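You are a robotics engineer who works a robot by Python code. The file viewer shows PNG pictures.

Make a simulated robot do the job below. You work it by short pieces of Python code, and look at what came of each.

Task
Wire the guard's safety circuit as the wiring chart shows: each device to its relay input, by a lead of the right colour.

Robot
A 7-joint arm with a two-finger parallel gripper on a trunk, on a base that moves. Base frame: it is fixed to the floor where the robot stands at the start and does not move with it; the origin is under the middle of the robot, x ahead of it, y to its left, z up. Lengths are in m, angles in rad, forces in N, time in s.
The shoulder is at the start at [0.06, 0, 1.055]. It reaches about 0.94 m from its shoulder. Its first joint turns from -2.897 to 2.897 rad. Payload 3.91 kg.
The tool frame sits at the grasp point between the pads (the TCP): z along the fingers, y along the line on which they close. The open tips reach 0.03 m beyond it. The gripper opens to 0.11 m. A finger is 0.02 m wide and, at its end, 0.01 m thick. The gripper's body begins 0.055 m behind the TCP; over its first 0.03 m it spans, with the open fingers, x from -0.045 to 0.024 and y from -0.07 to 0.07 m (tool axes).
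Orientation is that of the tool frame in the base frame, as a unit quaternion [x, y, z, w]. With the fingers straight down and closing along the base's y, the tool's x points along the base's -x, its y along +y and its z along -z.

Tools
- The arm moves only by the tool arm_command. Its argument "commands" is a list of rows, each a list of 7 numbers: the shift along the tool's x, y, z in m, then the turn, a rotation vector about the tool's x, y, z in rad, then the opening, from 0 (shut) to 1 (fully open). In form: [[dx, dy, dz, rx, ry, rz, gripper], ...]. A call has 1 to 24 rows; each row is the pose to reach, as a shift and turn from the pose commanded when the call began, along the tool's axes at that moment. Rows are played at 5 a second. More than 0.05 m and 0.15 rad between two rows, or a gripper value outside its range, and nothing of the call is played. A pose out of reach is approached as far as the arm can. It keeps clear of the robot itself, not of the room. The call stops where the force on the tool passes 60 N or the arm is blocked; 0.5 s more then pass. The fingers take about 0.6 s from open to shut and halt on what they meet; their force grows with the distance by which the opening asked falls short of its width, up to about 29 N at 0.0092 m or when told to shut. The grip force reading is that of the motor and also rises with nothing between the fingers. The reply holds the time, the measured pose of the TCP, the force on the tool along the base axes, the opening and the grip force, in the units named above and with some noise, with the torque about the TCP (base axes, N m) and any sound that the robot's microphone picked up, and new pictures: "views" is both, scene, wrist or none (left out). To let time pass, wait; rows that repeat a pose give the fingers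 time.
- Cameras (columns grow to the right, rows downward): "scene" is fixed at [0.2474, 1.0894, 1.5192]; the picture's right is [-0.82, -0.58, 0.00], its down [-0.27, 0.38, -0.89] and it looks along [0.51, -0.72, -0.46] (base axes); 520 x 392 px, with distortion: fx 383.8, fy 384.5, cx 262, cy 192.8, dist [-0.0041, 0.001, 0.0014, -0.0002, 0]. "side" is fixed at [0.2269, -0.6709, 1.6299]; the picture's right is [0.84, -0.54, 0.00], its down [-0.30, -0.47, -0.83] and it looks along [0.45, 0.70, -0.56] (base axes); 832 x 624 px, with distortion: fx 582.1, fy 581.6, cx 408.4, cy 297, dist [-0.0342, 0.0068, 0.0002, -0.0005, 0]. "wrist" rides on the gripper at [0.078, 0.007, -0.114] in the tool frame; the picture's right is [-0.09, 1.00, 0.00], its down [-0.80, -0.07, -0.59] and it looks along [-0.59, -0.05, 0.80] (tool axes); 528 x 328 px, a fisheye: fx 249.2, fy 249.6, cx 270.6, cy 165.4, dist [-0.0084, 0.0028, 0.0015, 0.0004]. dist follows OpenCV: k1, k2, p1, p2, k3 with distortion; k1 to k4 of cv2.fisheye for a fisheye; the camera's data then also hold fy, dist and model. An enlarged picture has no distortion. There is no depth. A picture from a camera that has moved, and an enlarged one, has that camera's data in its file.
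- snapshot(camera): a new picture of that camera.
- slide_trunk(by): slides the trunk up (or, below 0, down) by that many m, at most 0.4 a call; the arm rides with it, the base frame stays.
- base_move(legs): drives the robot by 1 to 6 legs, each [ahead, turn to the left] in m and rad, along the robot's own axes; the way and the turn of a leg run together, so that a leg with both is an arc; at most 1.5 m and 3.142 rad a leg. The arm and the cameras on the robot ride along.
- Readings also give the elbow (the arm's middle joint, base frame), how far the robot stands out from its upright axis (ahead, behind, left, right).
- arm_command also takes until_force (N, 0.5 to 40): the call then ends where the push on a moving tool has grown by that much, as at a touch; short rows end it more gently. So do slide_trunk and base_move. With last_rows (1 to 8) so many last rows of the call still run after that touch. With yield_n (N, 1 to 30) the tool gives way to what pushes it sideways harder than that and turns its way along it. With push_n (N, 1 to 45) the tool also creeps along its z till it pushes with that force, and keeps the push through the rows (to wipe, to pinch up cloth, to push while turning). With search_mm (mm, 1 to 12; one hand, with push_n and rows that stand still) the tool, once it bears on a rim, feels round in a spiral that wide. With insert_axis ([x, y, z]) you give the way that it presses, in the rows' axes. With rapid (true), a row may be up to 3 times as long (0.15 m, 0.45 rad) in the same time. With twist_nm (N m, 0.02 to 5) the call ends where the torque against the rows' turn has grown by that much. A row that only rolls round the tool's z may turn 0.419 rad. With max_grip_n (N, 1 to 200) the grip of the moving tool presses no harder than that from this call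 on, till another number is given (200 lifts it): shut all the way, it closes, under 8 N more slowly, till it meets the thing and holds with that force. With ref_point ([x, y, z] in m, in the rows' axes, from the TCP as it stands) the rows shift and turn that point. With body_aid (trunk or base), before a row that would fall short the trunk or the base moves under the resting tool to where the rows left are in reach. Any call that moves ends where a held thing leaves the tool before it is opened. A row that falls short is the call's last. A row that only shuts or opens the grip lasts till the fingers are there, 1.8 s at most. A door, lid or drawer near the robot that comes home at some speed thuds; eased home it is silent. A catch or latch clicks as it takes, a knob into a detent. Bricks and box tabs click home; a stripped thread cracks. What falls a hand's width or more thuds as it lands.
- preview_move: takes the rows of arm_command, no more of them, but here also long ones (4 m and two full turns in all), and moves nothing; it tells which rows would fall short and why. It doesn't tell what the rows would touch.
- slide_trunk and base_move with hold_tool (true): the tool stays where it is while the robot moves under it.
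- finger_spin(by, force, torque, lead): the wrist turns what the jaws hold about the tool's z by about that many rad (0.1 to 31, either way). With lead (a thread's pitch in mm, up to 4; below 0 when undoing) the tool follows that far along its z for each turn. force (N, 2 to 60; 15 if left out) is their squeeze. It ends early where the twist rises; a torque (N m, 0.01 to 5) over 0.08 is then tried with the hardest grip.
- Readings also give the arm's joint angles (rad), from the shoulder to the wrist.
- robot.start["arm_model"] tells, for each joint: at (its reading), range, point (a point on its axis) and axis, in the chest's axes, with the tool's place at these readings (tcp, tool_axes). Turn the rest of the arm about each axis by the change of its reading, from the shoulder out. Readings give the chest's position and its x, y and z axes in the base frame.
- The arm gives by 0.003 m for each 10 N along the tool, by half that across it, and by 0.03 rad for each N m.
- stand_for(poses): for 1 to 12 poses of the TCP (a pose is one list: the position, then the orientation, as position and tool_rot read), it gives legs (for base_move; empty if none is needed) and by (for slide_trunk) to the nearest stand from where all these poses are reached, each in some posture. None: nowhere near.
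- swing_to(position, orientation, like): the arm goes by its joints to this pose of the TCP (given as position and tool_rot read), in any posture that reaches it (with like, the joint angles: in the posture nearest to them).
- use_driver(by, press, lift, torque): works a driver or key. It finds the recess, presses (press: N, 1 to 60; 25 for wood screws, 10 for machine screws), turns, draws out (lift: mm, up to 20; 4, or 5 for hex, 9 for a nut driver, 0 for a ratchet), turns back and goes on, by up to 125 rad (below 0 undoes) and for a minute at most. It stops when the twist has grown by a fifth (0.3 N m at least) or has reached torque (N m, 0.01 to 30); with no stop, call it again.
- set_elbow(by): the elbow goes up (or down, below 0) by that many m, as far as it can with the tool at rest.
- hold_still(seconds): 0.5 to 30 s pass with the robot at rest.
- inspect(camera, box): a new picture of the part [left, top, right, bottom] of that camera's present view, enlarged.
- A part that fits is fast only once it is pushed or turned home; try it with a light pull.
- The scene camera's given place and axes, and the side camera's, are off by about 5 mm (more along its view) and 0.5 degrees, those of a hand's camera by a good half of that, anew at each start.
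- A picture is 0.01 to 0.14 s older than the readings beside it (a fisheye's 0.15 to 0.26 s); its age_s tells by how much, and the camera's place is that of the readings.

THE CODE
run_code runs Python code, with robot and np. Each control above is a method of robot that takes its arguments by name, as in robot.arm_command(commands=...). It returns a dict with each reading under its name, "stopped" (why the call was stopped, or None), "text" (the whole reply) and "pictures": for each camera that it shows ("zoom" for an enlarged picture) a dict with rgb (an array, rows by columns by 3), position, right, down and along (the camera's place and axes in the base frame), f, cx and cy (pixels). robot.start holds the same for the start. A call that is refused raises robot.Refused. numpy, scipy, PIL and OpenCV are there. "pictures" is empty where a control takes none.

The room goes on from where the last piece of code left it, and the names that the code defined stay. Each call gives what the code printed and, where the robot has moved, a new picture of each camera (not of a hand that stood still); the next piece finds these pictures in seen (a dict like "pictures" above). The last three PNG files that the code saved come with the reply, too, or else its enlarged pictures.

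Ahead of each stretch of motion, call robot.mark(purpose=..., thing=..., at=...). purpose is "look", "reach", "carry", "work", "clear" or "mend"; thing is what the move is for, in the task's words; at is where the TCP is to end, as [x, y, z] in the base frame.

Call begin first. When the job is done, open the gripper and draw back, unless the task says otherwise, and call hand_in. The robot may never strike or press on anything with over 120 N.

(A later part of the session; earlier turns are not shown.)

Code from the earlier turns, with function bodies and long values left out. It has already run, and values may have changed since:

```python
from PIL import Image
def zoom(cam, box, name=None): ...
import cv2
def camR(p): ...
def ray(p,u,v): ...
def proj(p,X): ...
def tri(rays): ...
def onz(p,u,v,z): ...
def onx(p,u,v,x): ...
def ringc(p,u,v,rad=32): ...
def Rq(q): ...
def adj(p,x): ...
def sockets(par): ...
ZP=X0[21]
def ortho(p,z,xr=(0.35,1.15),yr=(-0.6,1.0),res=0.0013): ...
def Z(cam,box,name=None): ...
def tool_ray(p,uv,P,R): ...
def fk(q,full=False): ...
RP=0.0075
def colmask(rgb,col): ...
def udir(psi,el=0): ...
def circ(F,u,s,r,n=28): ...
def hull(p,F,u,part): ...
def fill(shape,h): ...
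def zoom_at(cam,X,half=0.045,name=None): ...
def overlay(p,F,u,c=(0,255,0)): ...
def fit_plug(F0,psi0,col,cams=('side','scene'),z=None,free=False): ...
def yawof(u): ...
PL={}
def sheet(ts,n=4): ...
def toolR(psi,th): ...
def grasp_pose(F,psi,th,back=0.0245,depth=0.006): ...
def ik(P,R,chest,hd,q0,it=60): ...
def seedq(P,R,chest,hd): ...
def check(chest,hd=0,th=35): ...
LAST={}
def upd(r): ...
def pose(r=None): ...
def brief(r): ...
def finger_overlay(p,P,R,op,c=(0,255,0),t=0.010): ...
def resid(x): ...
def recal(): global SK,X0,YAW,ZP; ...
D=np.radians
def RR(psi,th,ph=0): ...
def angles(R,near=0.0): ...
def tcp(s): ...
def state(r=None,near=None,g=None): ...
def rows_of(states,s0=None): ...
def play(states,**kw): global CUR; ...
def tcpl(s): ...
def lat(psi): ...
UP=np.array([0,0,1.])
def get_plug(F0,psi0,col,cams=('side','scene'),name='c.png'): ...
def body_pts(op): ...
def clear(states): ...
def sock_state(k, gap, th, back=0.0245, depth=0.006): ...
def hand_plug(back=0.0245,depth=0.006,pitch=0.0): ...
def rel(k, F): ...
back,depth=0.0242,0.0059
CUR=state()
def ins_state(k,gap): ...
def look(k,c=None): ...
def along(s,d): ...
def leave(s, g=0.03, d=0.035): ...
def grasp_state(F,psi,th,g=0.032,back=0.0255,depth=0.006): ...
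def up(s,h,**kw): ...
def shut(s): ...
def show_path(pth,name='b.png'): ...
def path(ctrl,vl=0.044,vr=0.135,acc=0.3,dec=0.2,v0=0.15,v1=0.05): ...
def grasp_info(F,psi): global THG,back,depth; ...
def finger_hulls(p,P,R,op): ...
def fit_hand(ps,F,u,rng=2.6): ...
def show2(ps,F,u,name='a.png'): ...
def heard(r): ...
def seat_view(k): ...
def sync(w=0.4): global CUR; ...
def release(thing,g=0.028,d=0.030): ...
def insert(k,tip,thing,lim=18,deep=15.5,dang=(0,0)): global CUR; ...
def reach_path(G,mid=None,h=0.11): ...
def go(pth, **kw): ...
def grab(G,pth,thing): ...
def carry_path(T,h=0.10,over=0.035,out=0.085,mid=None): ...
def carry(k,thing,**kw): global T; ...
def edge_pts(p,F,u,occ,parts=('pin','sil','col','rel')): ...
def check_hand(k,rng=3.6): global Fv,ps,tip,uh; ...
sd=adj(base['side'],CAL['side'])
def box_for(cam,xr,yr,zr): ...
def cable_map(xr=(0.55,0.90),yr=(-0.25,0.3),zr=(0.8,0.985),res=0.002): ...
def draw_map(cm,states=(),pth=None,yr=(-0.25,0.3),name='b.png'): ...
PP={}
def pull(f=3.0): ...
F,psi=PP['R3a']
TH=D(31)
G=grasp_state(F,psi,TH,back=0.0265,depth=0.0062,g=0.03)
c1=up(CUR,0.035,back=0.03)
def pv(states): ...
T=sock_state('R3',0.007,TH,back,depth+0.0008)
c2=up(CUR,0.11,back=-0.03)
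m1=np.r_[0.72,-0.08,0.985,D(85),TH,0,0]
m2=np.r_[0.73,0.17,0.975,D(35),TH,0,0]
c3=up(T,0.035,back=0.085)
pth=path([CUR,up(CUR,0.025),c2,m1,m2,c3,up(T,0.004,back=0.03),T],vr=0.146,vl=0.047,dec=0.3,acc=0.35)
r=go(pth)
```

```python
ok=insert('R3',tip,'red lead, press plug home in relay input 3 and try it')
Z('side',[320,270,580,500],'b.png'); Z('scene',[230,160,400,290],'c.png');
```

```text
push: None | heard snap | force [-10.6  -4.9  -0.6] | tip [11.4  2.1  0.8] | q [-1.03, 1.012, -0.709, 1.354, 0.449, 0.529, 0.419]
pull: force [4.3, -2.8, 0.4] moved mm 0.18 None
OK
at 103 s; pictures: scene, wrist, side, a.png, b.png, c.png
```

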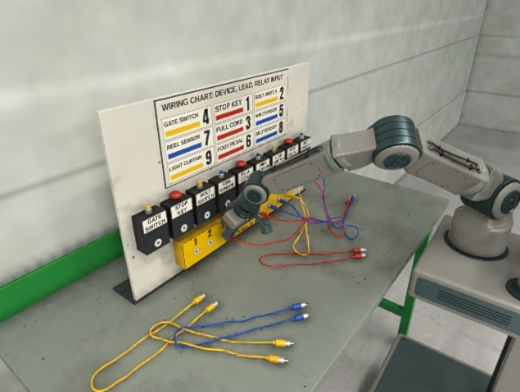

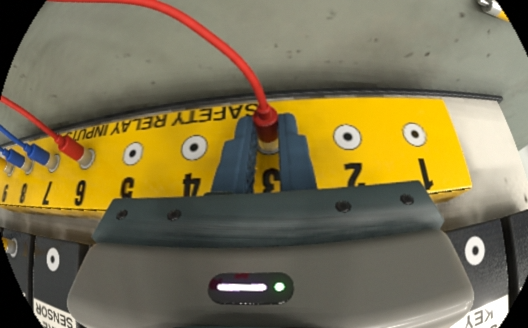

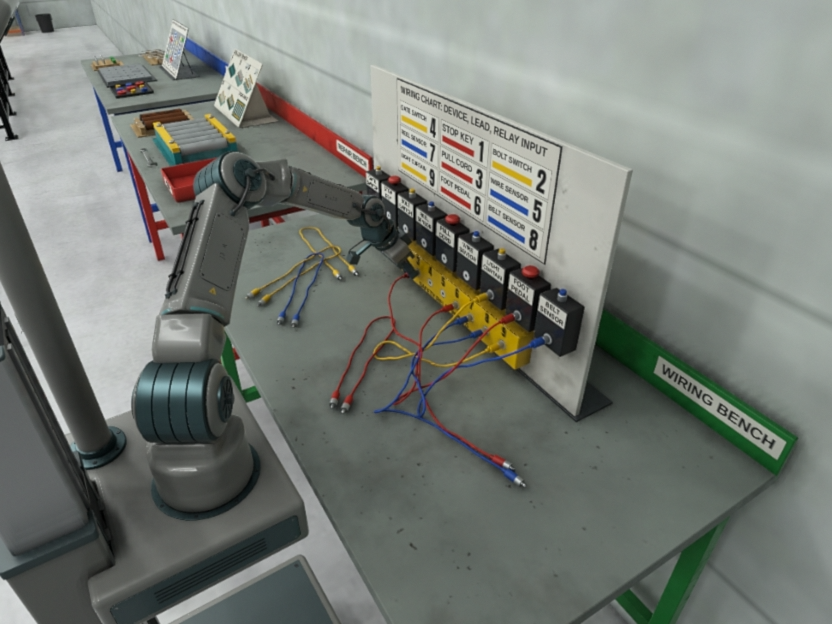

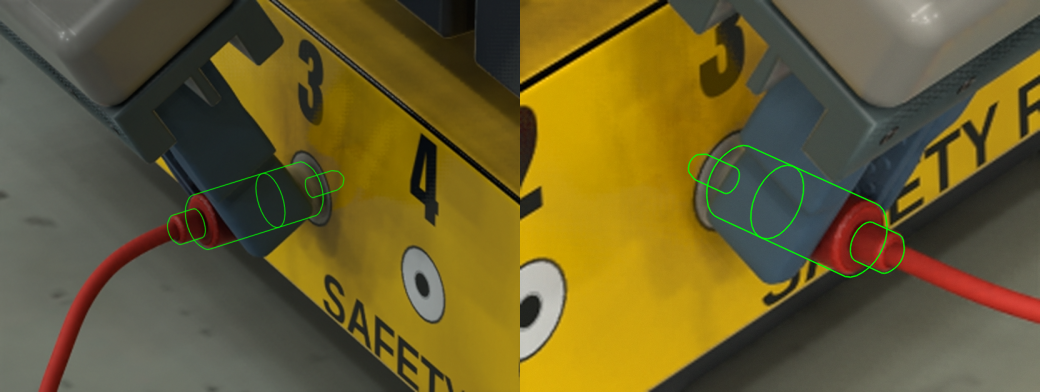

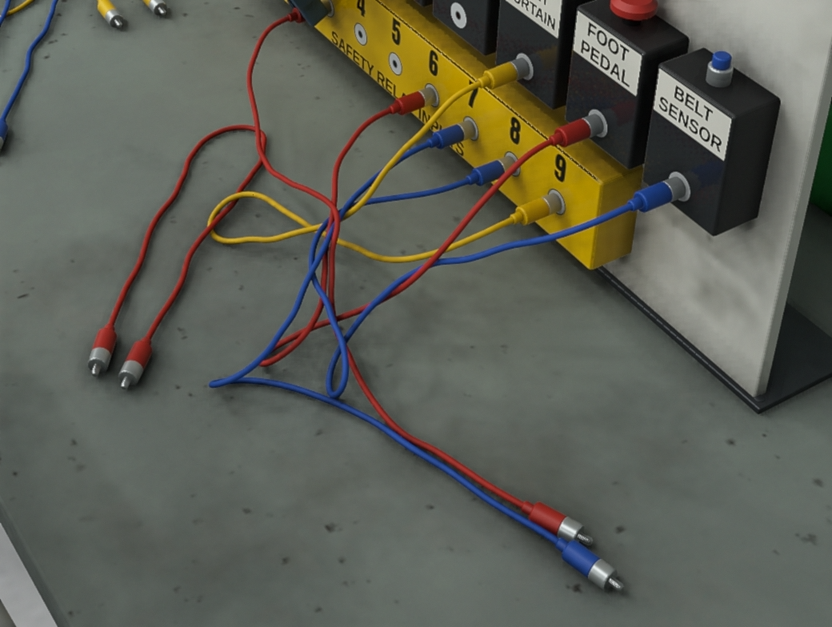

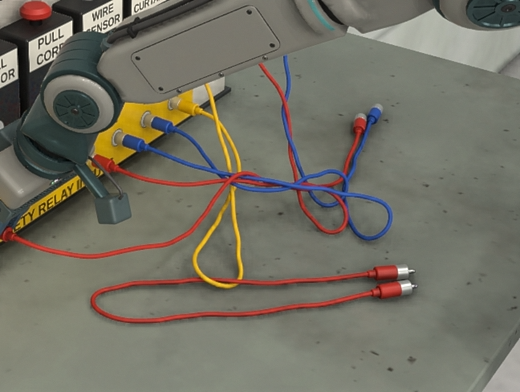

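```python
release('red lead, plug in relay input 3')
TR=np.r_[0.68,0.20,1.06,D(-55),D(28),0,0.032]
pth=path([CUR,up(CUR,0.04,back=0.04),np.r_[0.74,0.28,1.03,D(-25),D(30),0,0.03],TR],dec=0.35); clear(pth); assert pv(pth)
robot.mark(purpose='clear',thing='hand up and in before the base moves',at=tcpl(TR))
r=go(pth); brief(r); print(r['stands out'],r['elbow'],r['robot x, y, heading'])
def sim_legs(legs,p0):
    x,y,h=p0; out=[]
    for d,a in legs:
        for i in range(40):
            h+=a/80; x+=d/40*np.cos(h); y+=d/40*np.sin(h); h+=a/80; out.append((x,y,h))
    return np.array(out)
legs=[[-0.14*1.5,1.5],[0.335,0.0],[0.125*1.53,-1.53]]
o=sim_legs(legs,[0.2275,0.0,0.0]); print(o[-1])
edge=lambda y:0.444+0.0396*y
print('min gap to bench edge',min(edge(y+cx*np.sin(h)+cy*np.cos(h))-(x+cx*np.cos(h)-cy*np.sin(h)) for x,y,h in o for cx in(0.17,-0.25) for cy in(-0.195,0.195)))
print(onz(sd,186,250,ZP-RP),onz(sd,388,622,ZP-RP),onz(sd,290,440,ZP-RP))
```

```text
release None [0.8, 0.2, 0.0] [-0.0002  0.0016 -0.0005 -0.0048 -0.0016  0.0004] None
panel {'tips': (0.036, 0), 'fing': (0.047, 0), 'rail': (0.067, 0), 'bulge': (0.051, 0), 'cam': (0.167, 0), 'wrist': (0.078, 0)} table (0.128, 'fing', 0)
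11 rows: every row is in reach
{'stopped': None, 'time_s': 107.7, 'position': [0.6795, 0.2053, 1.0907], 'contact_force': [0.0, 1.2, -0.6], 'ft_torque': [0.02, 0.05, 0.03], 'opening': 0.0314, 'grasp_force': 0.0, 'joint angles': [-1.752, 0.691, -1.492, 1.894, 0.262, 1.037, 1.178]}
joints allow a turn about the tool's z of: [2.618, -4.887]
[0.494, 0.25, 0.343, 0.258] [0.2803, 0.2465, 1.3448] [0.2256, -0.0027, 0.0]
[ 0.24    0.3202 -0.03  ]
min gap to bench edge 0.031507762516793436
[0.4905 0.9332 0.799 ] [ 0.4312 -0.3064  0.799 ] [0.4525 0.0832 0.799 ]
at 108 s; pictures: scene, wrist, side
```

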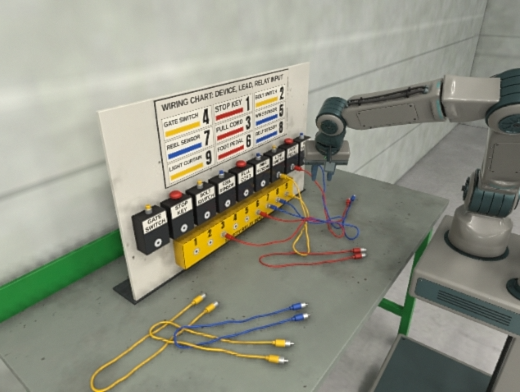

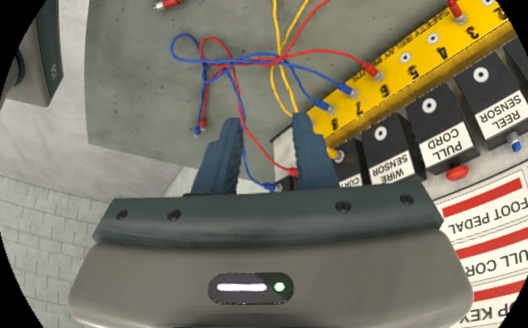

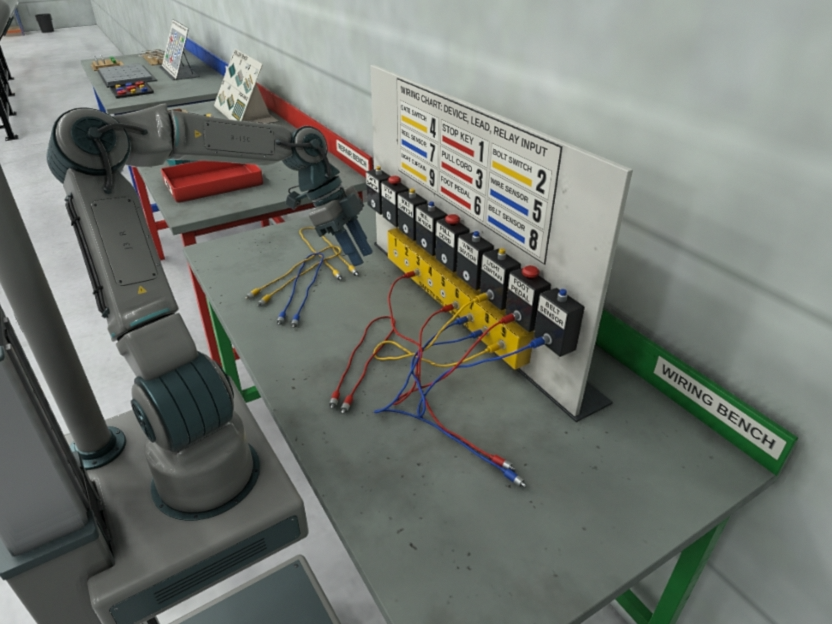

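```python
robot.mark(purpose='reach',thing='yellow leads at the left end (move to the left stand)',at=[0.70,0.53,1.09])
r=upd(robot.base_move(legs=[[-0.14*1.5,1.5],[0.35,0.0]])); print(r['stopped'],r['robot x, y, heading'],r['chest position'],r['chest axes'])
cp=r['chest position']; h=np.arctan2(r['chest axes'][0][1],r['chest axes'][0][0])
rho=(0.24-cp[0])/(np.sin(h)-np.sin(-0.035)); leg=[[float(rho*(h+0.035)),float(-(h+0.035))]]
o=sim_legs(leg,[cp[0],cp[1],h]); gap=min(edge(y+cx*np.sin(h_)+cy*np.cos(h_))-(x+cx*np.cos(h_)-cy*np.sin(h_)) for x,y,h_ in o for cx in(0.17,-0.25) for cy in(-0.195,0.195)); print(leg,o[-1],gap)
assert not r['stopped'] and gap>0.025
r=upd(robot.base_move(legs=leg)); print(r['text']); CUR=state(); print(CUR)
```

```text
None [0.1108, 0.2208, 1.506] [0.1116, 0.2205, 1.0556] [[0.0604, 0.9982, -0.0002], [-0.9982, 0.0604, -0.0002], [-0.0002, 0.0002, 1.0]]
[[0.19205445590060977, -1.5453610966221225]] [ 0.24    0.3372 -0.035 ] 0.03251145429193314
time_s: 118.1
position: [0.7043, 0.5072, 1.0889]
tool_rot: [0.476, 0.846, -0.117, 0.211]
contact_force: [0.4, 0.3, 0.2]
ft_torque: [-0.01, -0.02, -0.01]
opening: 0.0314
grasp_force: 0.0
joint angles: [-1.752, 0.691, -1.491, 1.895, 0.26, 1.035, 1.176]
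elbow: [0.3135, 0.5743, 1.3441]
trunk travel left (down, up): [-0.501, 0.109]
robot x, y, heading: [0.2382, 0.3301, -0.071]
stands out: [0.494, 0.25, 0.344, 0.258]
chest position: [0.2417, 0.3345, 1.0546]
chest axes: [[0.9976, -0.0691, 0.0002], [0.0691, 0.9976, -0.0003], [-0.0002, 0.0003, 1.0]]
[ 0.7071  0.5028  1.0577 -1.0243  0.4872  0.0029  0.032 ]
at 118 s; pictures: scene, wrist, side
```

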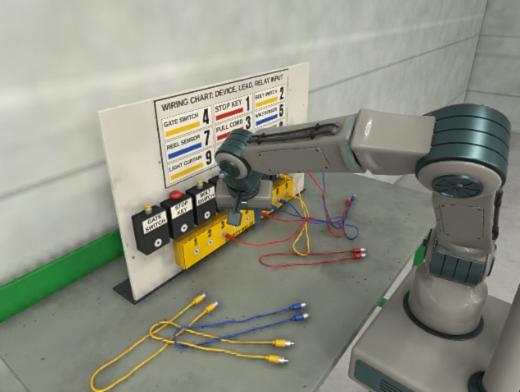

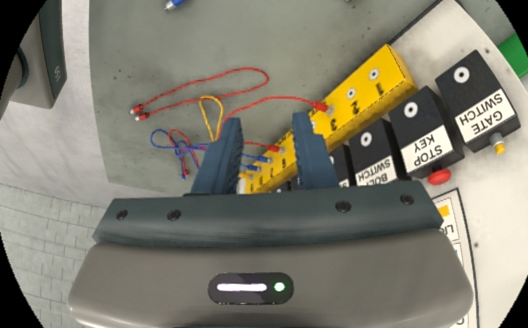

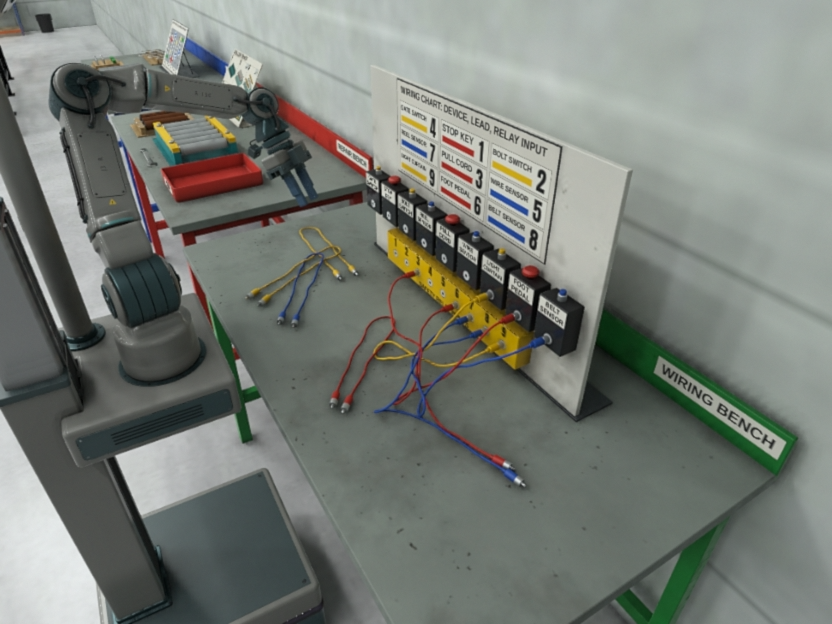

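```python
P,R=pose()
f1=zoom_at('side',CUR[:3]+UP*0.01,0.035); f2=zoom_at('scene',CUR[:3]+UP*0.01,0.035)
Image.fromarray(np.hstack([cv2.resize(finger_overlay(f,P,R,LAST['opening']),(624,470)) for f in (f1,f2)])).save('a.png')
F,psi=get_plug(PL['Y1a'][0][0],D(-94.4),'Y')
TH=D(33); G=grasp_state(F,psi,TH,back=0.026,depth=0.0062)
c1=(CUR*0.55+up(G,0.2)*0.45)
pth=path([CUR,c1,up(G,0.12,left=-0.01),up(G,0.05),up(G,0.025),G]); clear(pth); pv(pth)
```

```text
side [0.84   0.5311 0.8065] -94.7
scene [0.8399 0.5312 0.8065] -94.7
panel {'tips': (0.061, 11), 'fing': (0.053, 9), 'rail': (0.026, 11), 'bulge': (0.066, 11), 'cam': (0.098, 9), 'wrist': (0.024, 9)} table (0.024, 'fing', 11)
12 rows: every row is in reach
at 118 s; pictures: scene, wrist, side, a.png, c.png
```

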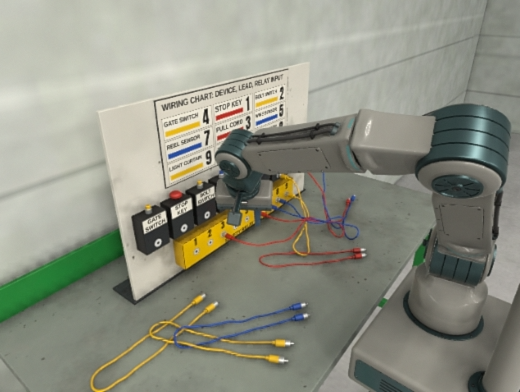

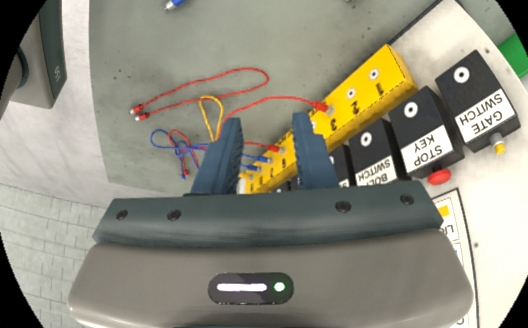

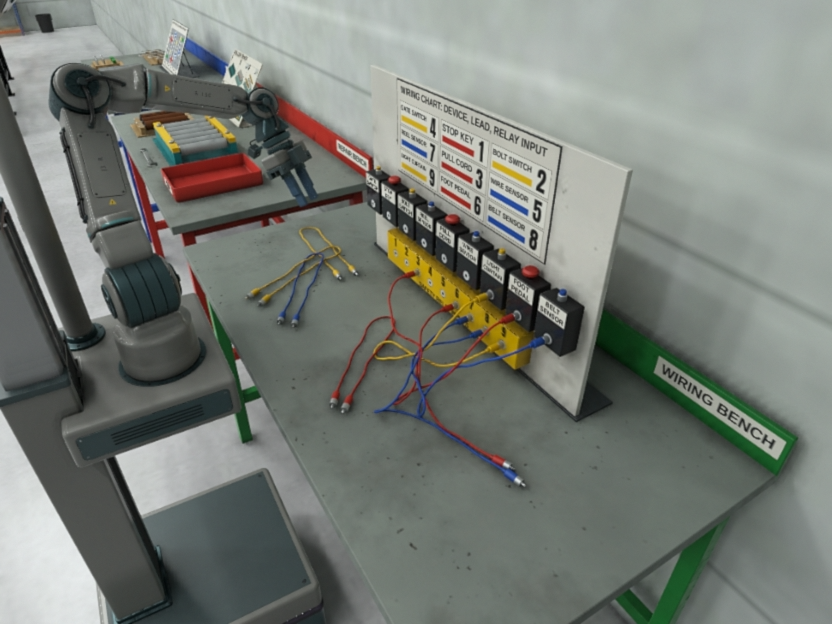

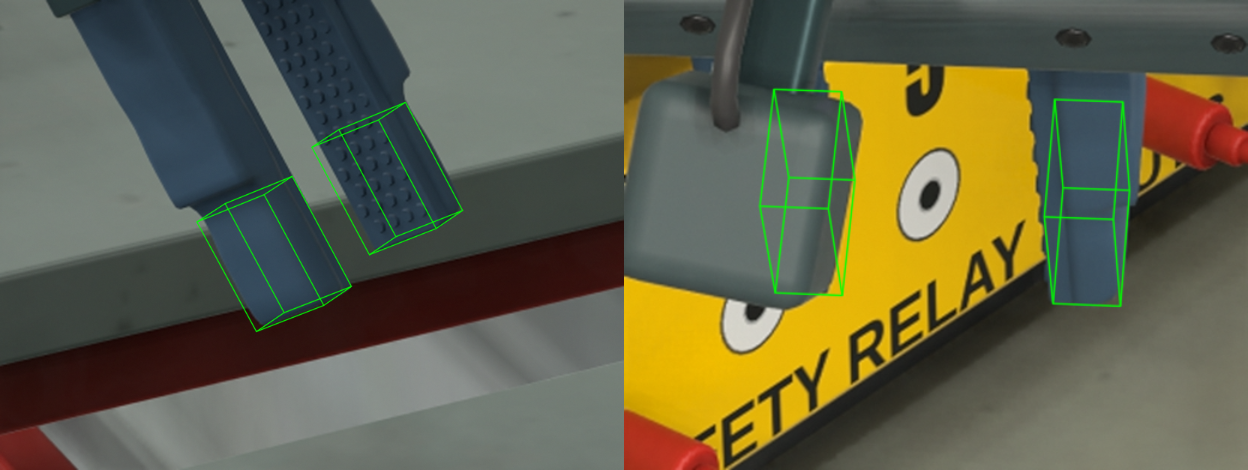

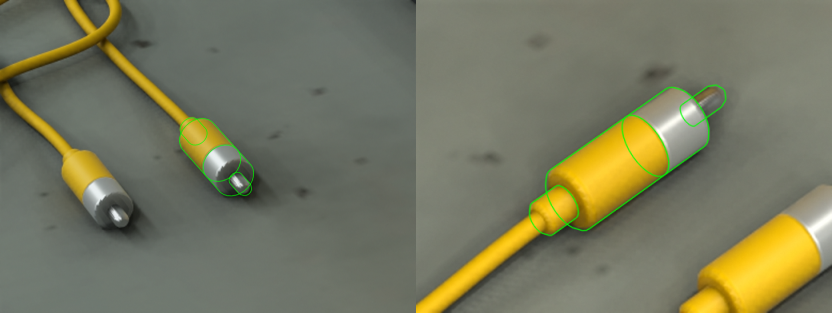

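```python
if grab(G,pth,'second yellow lead, first plug (for relay input 4)'):
    print(LAST['elbow'])
    T=sock_state('R4',0.007,TH,back,depth+0.0008)
    c2=up(CUR,0.10,left=-0.015); c2[3]+=D(6)
    m1=np.r_[0.80,0.38,0.94,D(-35),TH,0,0]
    c3=up(T,0.05,back=0.045); c3[3]-=D(5)
    pth=path([CUR,up(CUR,0.025),c2,m1,c3,up(T,0.006,back=0.02),T],dec=0.22); clear(pth); assert pv(pth)
    robot.mark(purpose='carry',thing='second yellow lead, first plug to relay input 4',at=tcpl(T))
    r=go(pth); brief(r); print(sync()); check_hand('R4')
```

```text
{'stopped': None, 'time_s': 121.3, 'position': [0.843, 0.5658, 0.8326], 'contact_force': [-0.8, 0.0, -0.6], 'ft_torque': [-0.01, 0.02, 0.01], 'opening': 0.0129, 'grasp_force': 28.8, 'joint angles': [-1.119, 1.389, -1.103, 1.152, 0.607, 1.335, 1.826]}
joints allow a turn about the tool's z of: [1.396, -5.585]
[ 0.0003  0.0009  0.0017  0.0031 -0.0031 -0.0019  0.    ]
back 0.0269 depth 0.0045 lateral -0.0003 tilt 32.8
[0.5194, 0.6391, 1.1053]
panel {'tips': (0.027, 16), 'fing': (0.04, 16), 'rail': (0.027, 0), 'bulge': (0.046, 16), 'cam': (0.099, 0), 'wrist': (0.025, 0)} table (0.037, 'fing', 0)
17 rows: every row is in reach
{'stopped': None, 'time_s': 125.2, 'position': [0.8692, 0.3006, 0.9006], 'contact_force': [-0.4, -0.3, -0.6], 'ft_torque': [0.01, -0.02, 0.03], 'opening': 0.0137, 'grasp_force': 29.9, 'joint angles': [0.003, 0.586, 0.021, 2.005, 0.054, -0.026, -0.075]}
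joints allow a turn about the tool's z of: [4.712, -4.538]
[ 0.0018  0.0013  0.001   0.0017 -0.002  -0.0013  0.    ]
side shift mm [-0.01  0.25] score 0.69
scene shift mm [0.4  0.06] score 0.59
miss mm [np.float64(0.04), np.float64(0.04)]
tip [-5.49  1.13  0.51] model [-5.26  1.42  0.6 ] yaw err 0.1
at 126 s; pictures: scene, wrist, side, a.png, b.png
```

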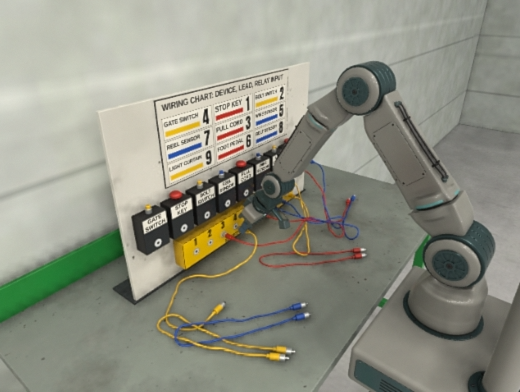

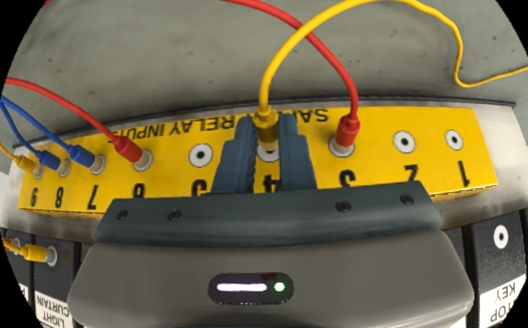

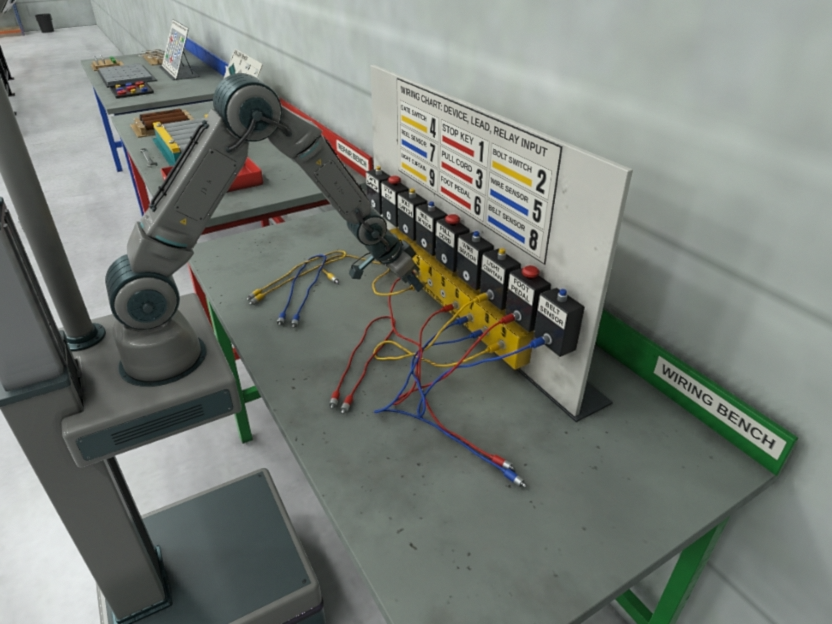

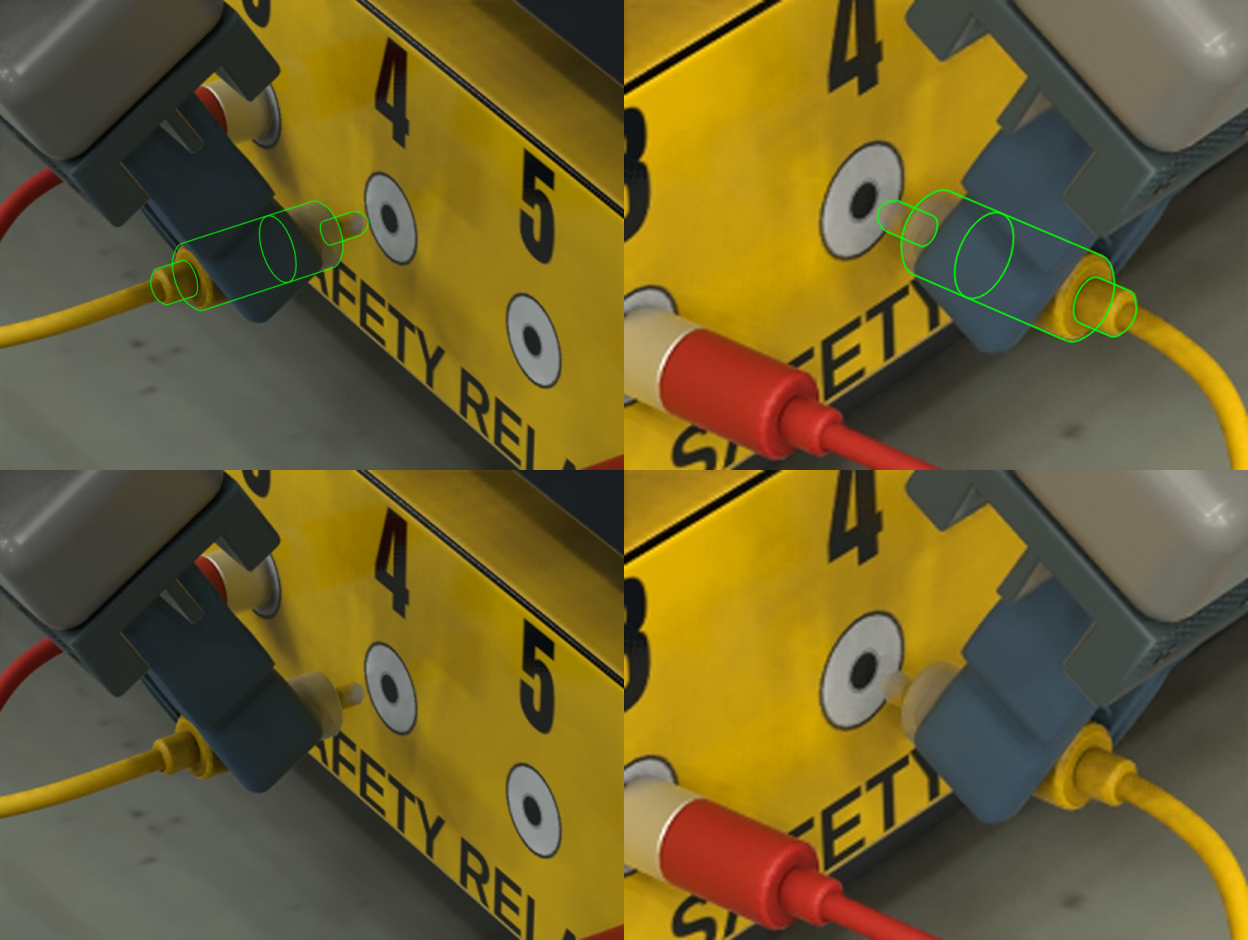

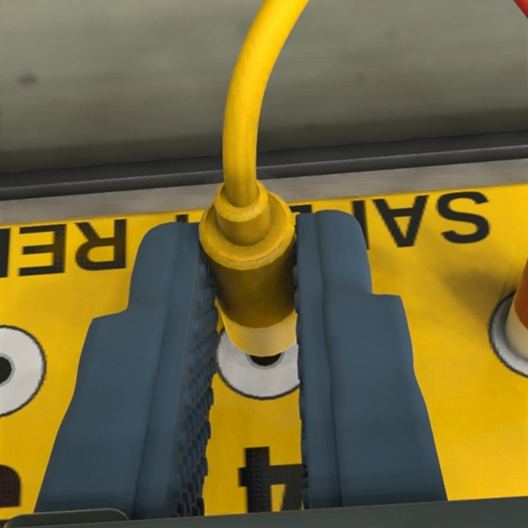

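```python
ok=insert('R4',tip,'second yellow lead, press plug home in relay input 4 and try it')
Z('side',[235,235,385,345],'b.png'); Z('scene',[140,250,320,385],'c.png');
```

```text
push: None | heard snap | force [-11.6   0.7   1.3] | tip [10.4 -0.7 -1.2] | q [0.0, 0.618, 0.014, 1.939, 0.054, 0.023, -0.075]
pull: force [3.9, 0.4, -2.3] moved mm 0.05 None
OK
at 129 s; pictures: scene, wrist, side, a.png, b.png, c.png
```

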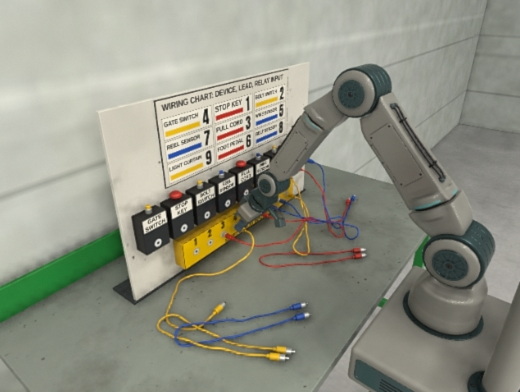

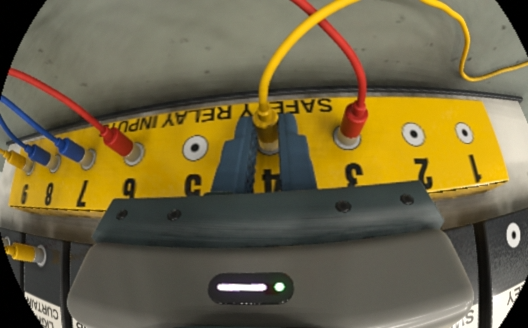

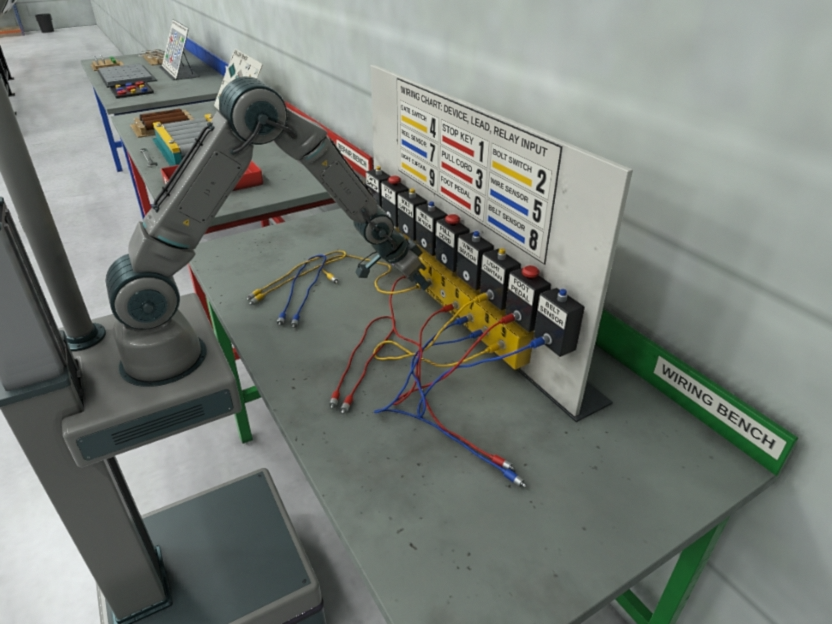

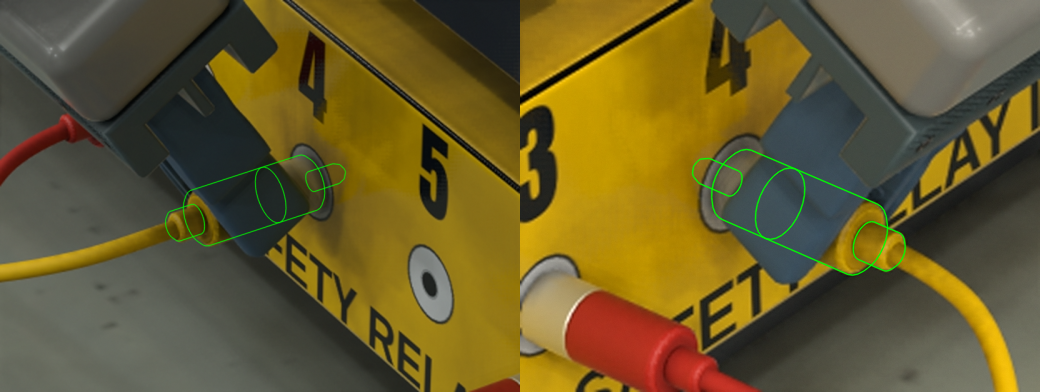

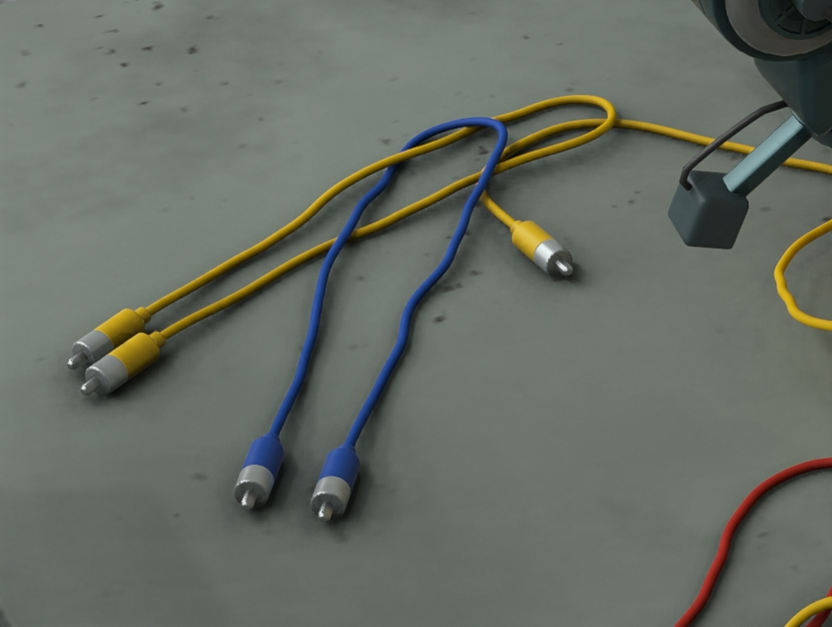

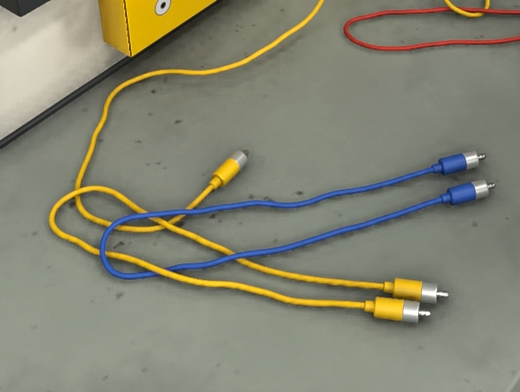

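```python
release('second yellow lead, plug in relay input 4')
F,psi=get_plug(PL['Y1b'][0][0],D(-97),'Y')
TH=D(31); G=grasp_state(F,psi,TH,back=0.027,depth=0.0065)
m1=np.r_[0.80,0.38,0.95,D(-25),TH,0,0.03]
pth=reach_path(G,mid=[m1],h=0.11); clear(pth); assert pv(pth)
if grab(G,pth,'second yellow lead, second plug (for the gate switch)'):
    carry('D1','second yellow lead, second plug to the gate switch',h=0.10,over=-0.005,out=0.06)
```

```text
release None [-0.2, -0.5, 1.4] [-0.0003 -0.0003 -0.0005 -0.0009  0.0051 -0.0001] None
side [0.7759 0.5263 0.8065] -87.2
scene [0.7758 0.5262 0.8065] -86.9
panel {'tips': (0.039, 0), 'fing': (0.051, 0), 'rail': (0.072, 0), 'bulge': (0.057, 0), 'cam': (0.169, 9), 'wrist': (0.086, 0)} table (0.025, 'fing', 15)
16 rows: every row is in reach
{'stopped': None, 'time_s': 134.1, 'position': [0.7737, 0.561, 0.8316], 'contact_force': [-0.7, 0.0, -0.9], 'ft_torque': [-0.01, 0.05, 0.02], 'opening': 0.0135, 'grasp_force': 28.6, 'joint angles': [-1.295, 1.225, -1.007, 1.534, 0.525, 1.061, 1.735]}
joints allow a turn about the tool's z of: [1.571, -5.76]
[-0.0003  0.0008  0.0008  0.0026  0.0032  0.0027  0.    ]
back 0.0278 depth 0.0057 lateral 0.0002 tilt 31.2
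panel {'tips': (0.028, 14), 'fing': (0.04, 14), 'rail': (0.059, 14), 'bulge': (0.043, 14), 'cam': (0.159, 14), 'wrist': (0.102, 0)} table (0.038, 'fing', 0)
15 every row is in reach
{'stopped': None, 'time_s': 137.6, 'position': [0.8792, 0.588, 0.9919], 'contact_force': [-0.3, -0.8, 0.2], 'ft_torque': [0.0, 0.0, -0.02], 'opening': 0.0135, 'grasp_force': 29.4, 'joint angles': [-0.997, 0.658, -0.609, 1.642, 0.195, 0.463, 0.401]}
joints allow a turn about the tool's z of: [3.316, -4.363]
[ 0.0001  0.001  -0.0018 -0.0055 -0.0046  0.002   0.    ]
side shift mm [ 2.35 -1.41] score 0.55
scene shift mm [-1.72 -2.46] score 0.79
miss mm [np.float64(0.29), np.float64(0.29)]
tip [-4.24  0.44 -0.98] model [-6.9   0.83 -2.31] yaw err -0.31
at 138 s; pictures: scene, wrist, side, c.png, a.png, b.png
```

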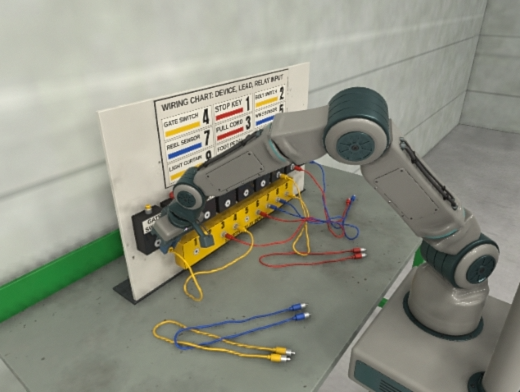

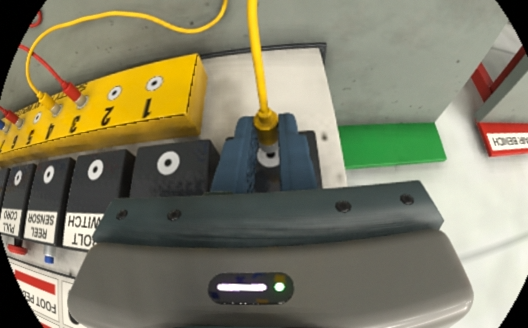

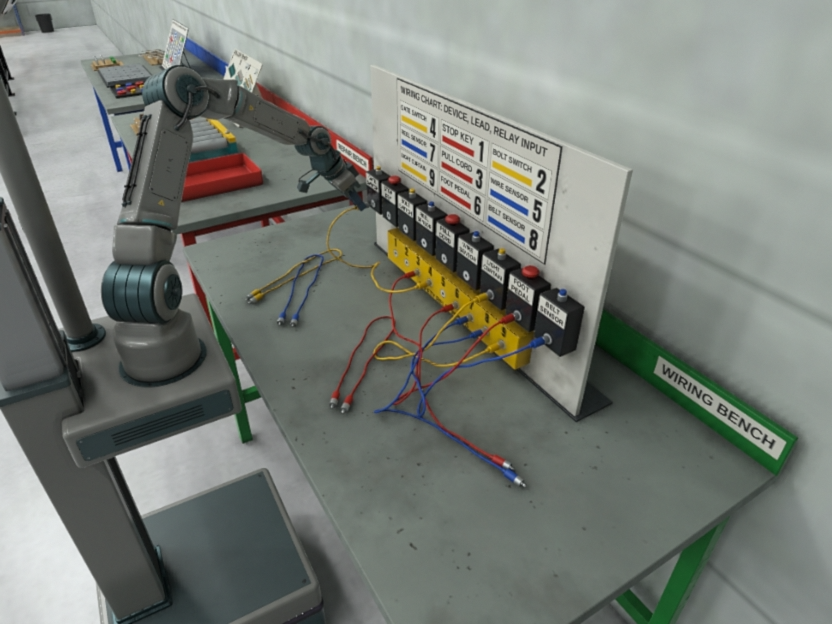

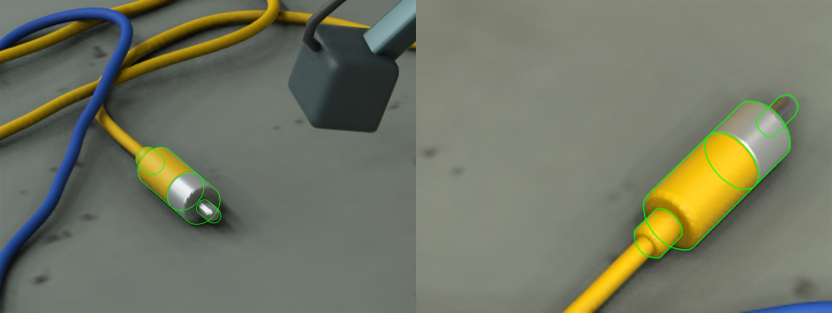

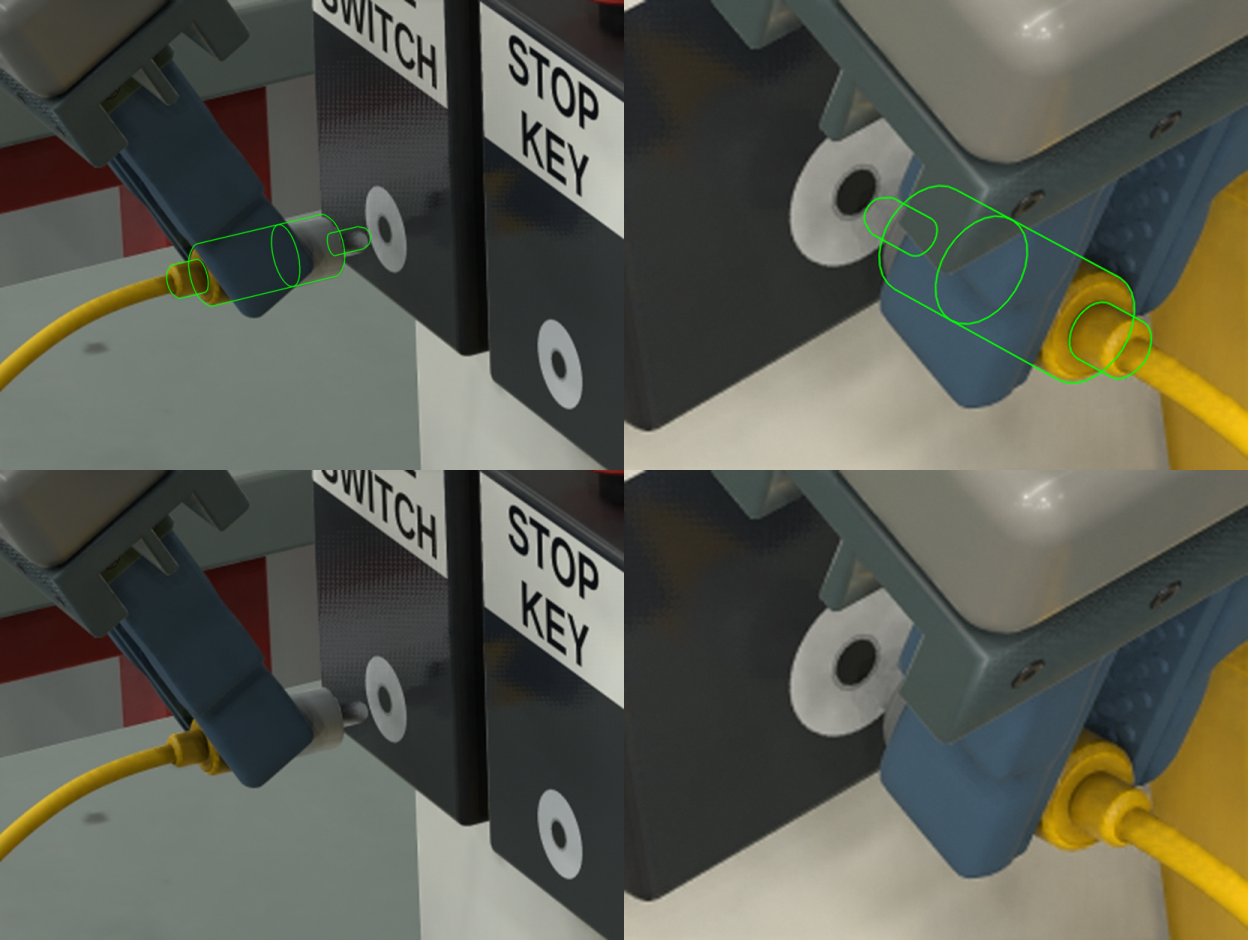

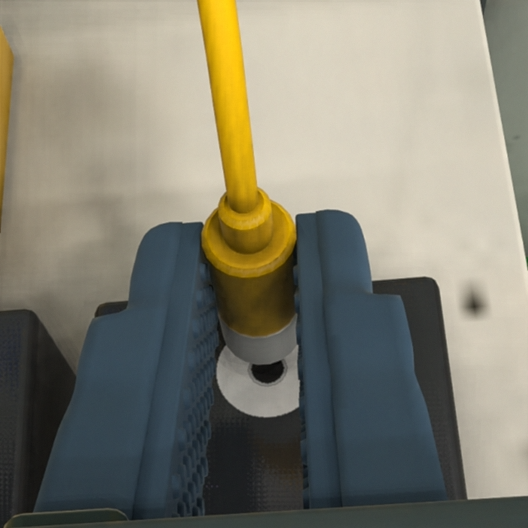

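```python
tip=np.array([-4.5,0.4,-1.25])
ok=insert('D1',tip,'second yellow lead, press plug home in the gate switch and try it')
Z('side',[235,200,445,425],'b.png'); Z('scene',[140,210,380,390],'c.png');
```

```text
push: None | heard snap | force [-10.2  -0.6  -0.5] | tip [10.3 -0.3  2. ] | q [-0.949, 0.682, -0.583, 1.58, 0.204, 0.501, 0.375]
pull: force [2.7, 2.7, -1.1] moved mm 0.1 None
OK
at 141 s; pictures: scene, wrist, side, a.png, b.png, c.png
```

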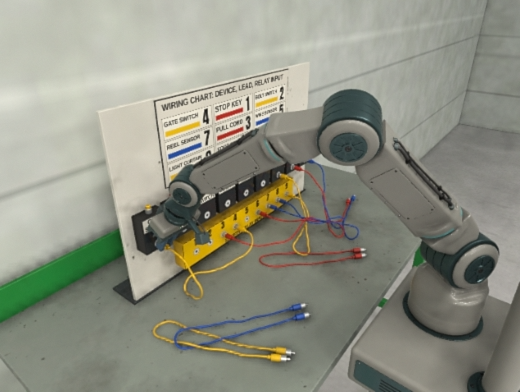

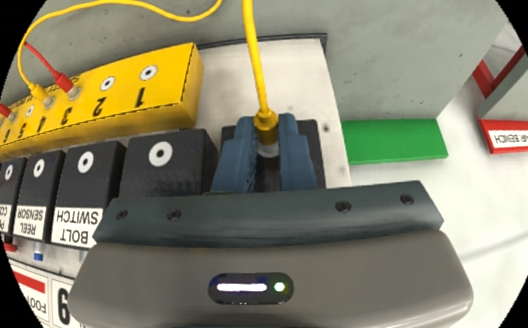

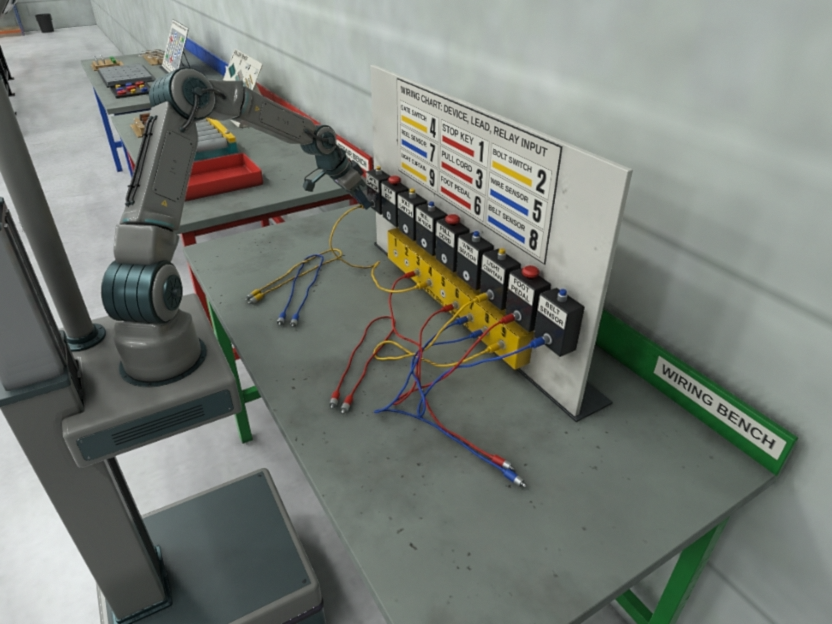

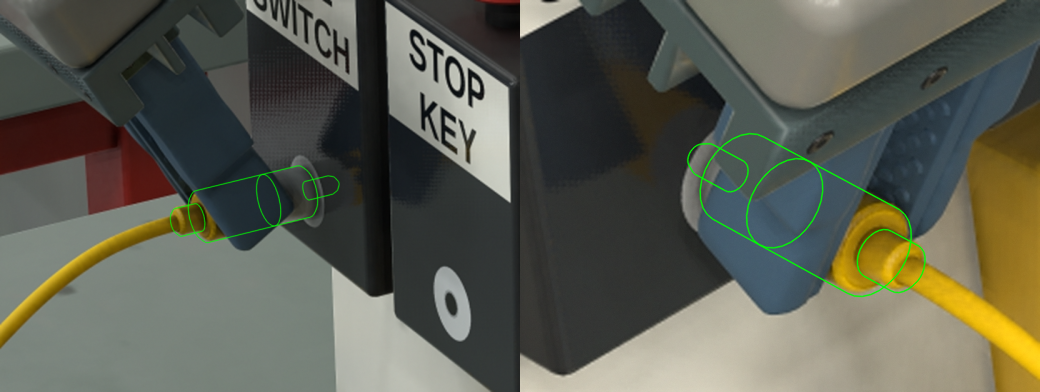

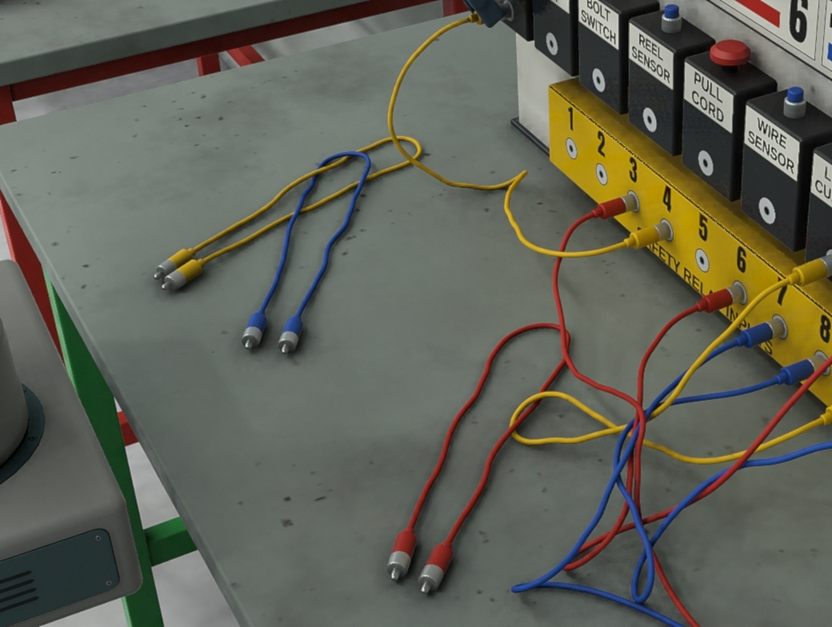

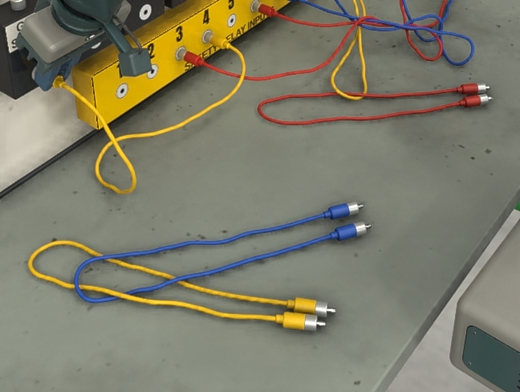

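```python
release('second yellow lead, plug in the gate switch')
F,psi=get_plug(PL['B1b'][0][0],D(-125.4),'B')
TH=D(32); G=grasp_state(F,psi,TH,back=0.0265,depth=0.0065)
m1=np.r_[0.74,0.53,1.0,D(-45),TH,0,0.03]
pth=reach_path(G,mid=[m1],h=0.12); clear(pth); assert pv(pth)
if grab(G,pth,'last blue lead, first plug (for relay input 5)'):
    T=sock_state('R5',0.007,TH,back,depth+0.0008)
    c2=up(CUR,0.11); c2[3]+=D(8)
    m1=np.r_[0.72,0.30,0.955,D(-55),TH,0,0]
    c3=up(T,0.05,back=0.05); c3[3]-=D(7)
    pth=path([CUR,up(CUR,0.025),c2,m1,c3,up(T,0.006,back=0.02),T],dec=0.22); clear(pth); assert pv(pth)
    robot.mark(purpose='carry',thing='last blue lead, first plug to relay input 5',at=tcpl(T))
    r=go(pth); brief(r); print(sync()); check_hand('R5')
```

```text
release None [0.2, 0.1, -0.7] [-0.0003 -0.0006 -0.001  -0.0014  0.0036  0.0008] None
side [0.6023 0.4084 0.8065] -125.3
scene [0.6021 0.4084 0.8065] -126.3
panel {'tips': (0.037, 0), 'fing': (0.049, 0), 'rail': (0.109, 0), 'bulge': (0.095, 0), 'cam': (0.184, 18), 'wrist': (0.122, 0)} table (0.024, 'fing', 20)
21 rows: every row is in reach
{'stopped': None, 'time_s': 147.2, 'position': [0.6219, 0.4344, 0.832], 'contact_force': [-0.3, 0.0, -0.4], 'ft_torque': [0.04, -0.01, -0.01], 'opening': 0.0134, 'grasp_force': 29.3, 'joint angles': [-1.361, 1.122, -1.075, 2.086, 0.707, 1.061, 1.946]}
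joints allow a turn about the tool's z of: [1.396, -6.283]
[-0.0003 -0.0015  0.0013  0.002   0.0015 -0.0048  0.    ]
back 0.0251 depth 0.0052 lateral -0.0007 tilt 32.1
panel {'tips': (0.025, 20), 'fing': (0.038, 20), 'rail': (0.058, 20), 'bulge': (0.042, 20), 'cam': (0.158, 20), 'wrist': (0.07, 20)} table (0.037, 'fing', 0)
21 rows: every row is in reach
{'stopped': None, 'time_s': 151.9, 'position': [0.8689, 0.2432, 0.9001], 'contact_force': [0.2, 0.8, -0.1], 'ft_torque': [-0.04, -0.01, 0.0], 'opening': 0.0135, 'grasp_force': 29.2, 'joint angles': [0.234, 0.604, 0.155, 1.97, -0.236, 0.023, 0.075]}
joints allow a turn about the tool's z of: [4.538, -4.189]
[ 0.0013 -0.0001  0.001  -0.0002 -0.003  -0.0011  0.    ]
side shift mm [0.73 0.31] score 0.53
scene shift mm [-0.62  0.63] score 0.41
miss mm [np.float64(0.15), np.float64(0.15)]
tip [-4.81  0.07 -0.24] model [-5.67 -0.02  0.63] yaw err -0.01
at 152 s; pictures: scene, wrist, side, c.png, a.png, b.png
```

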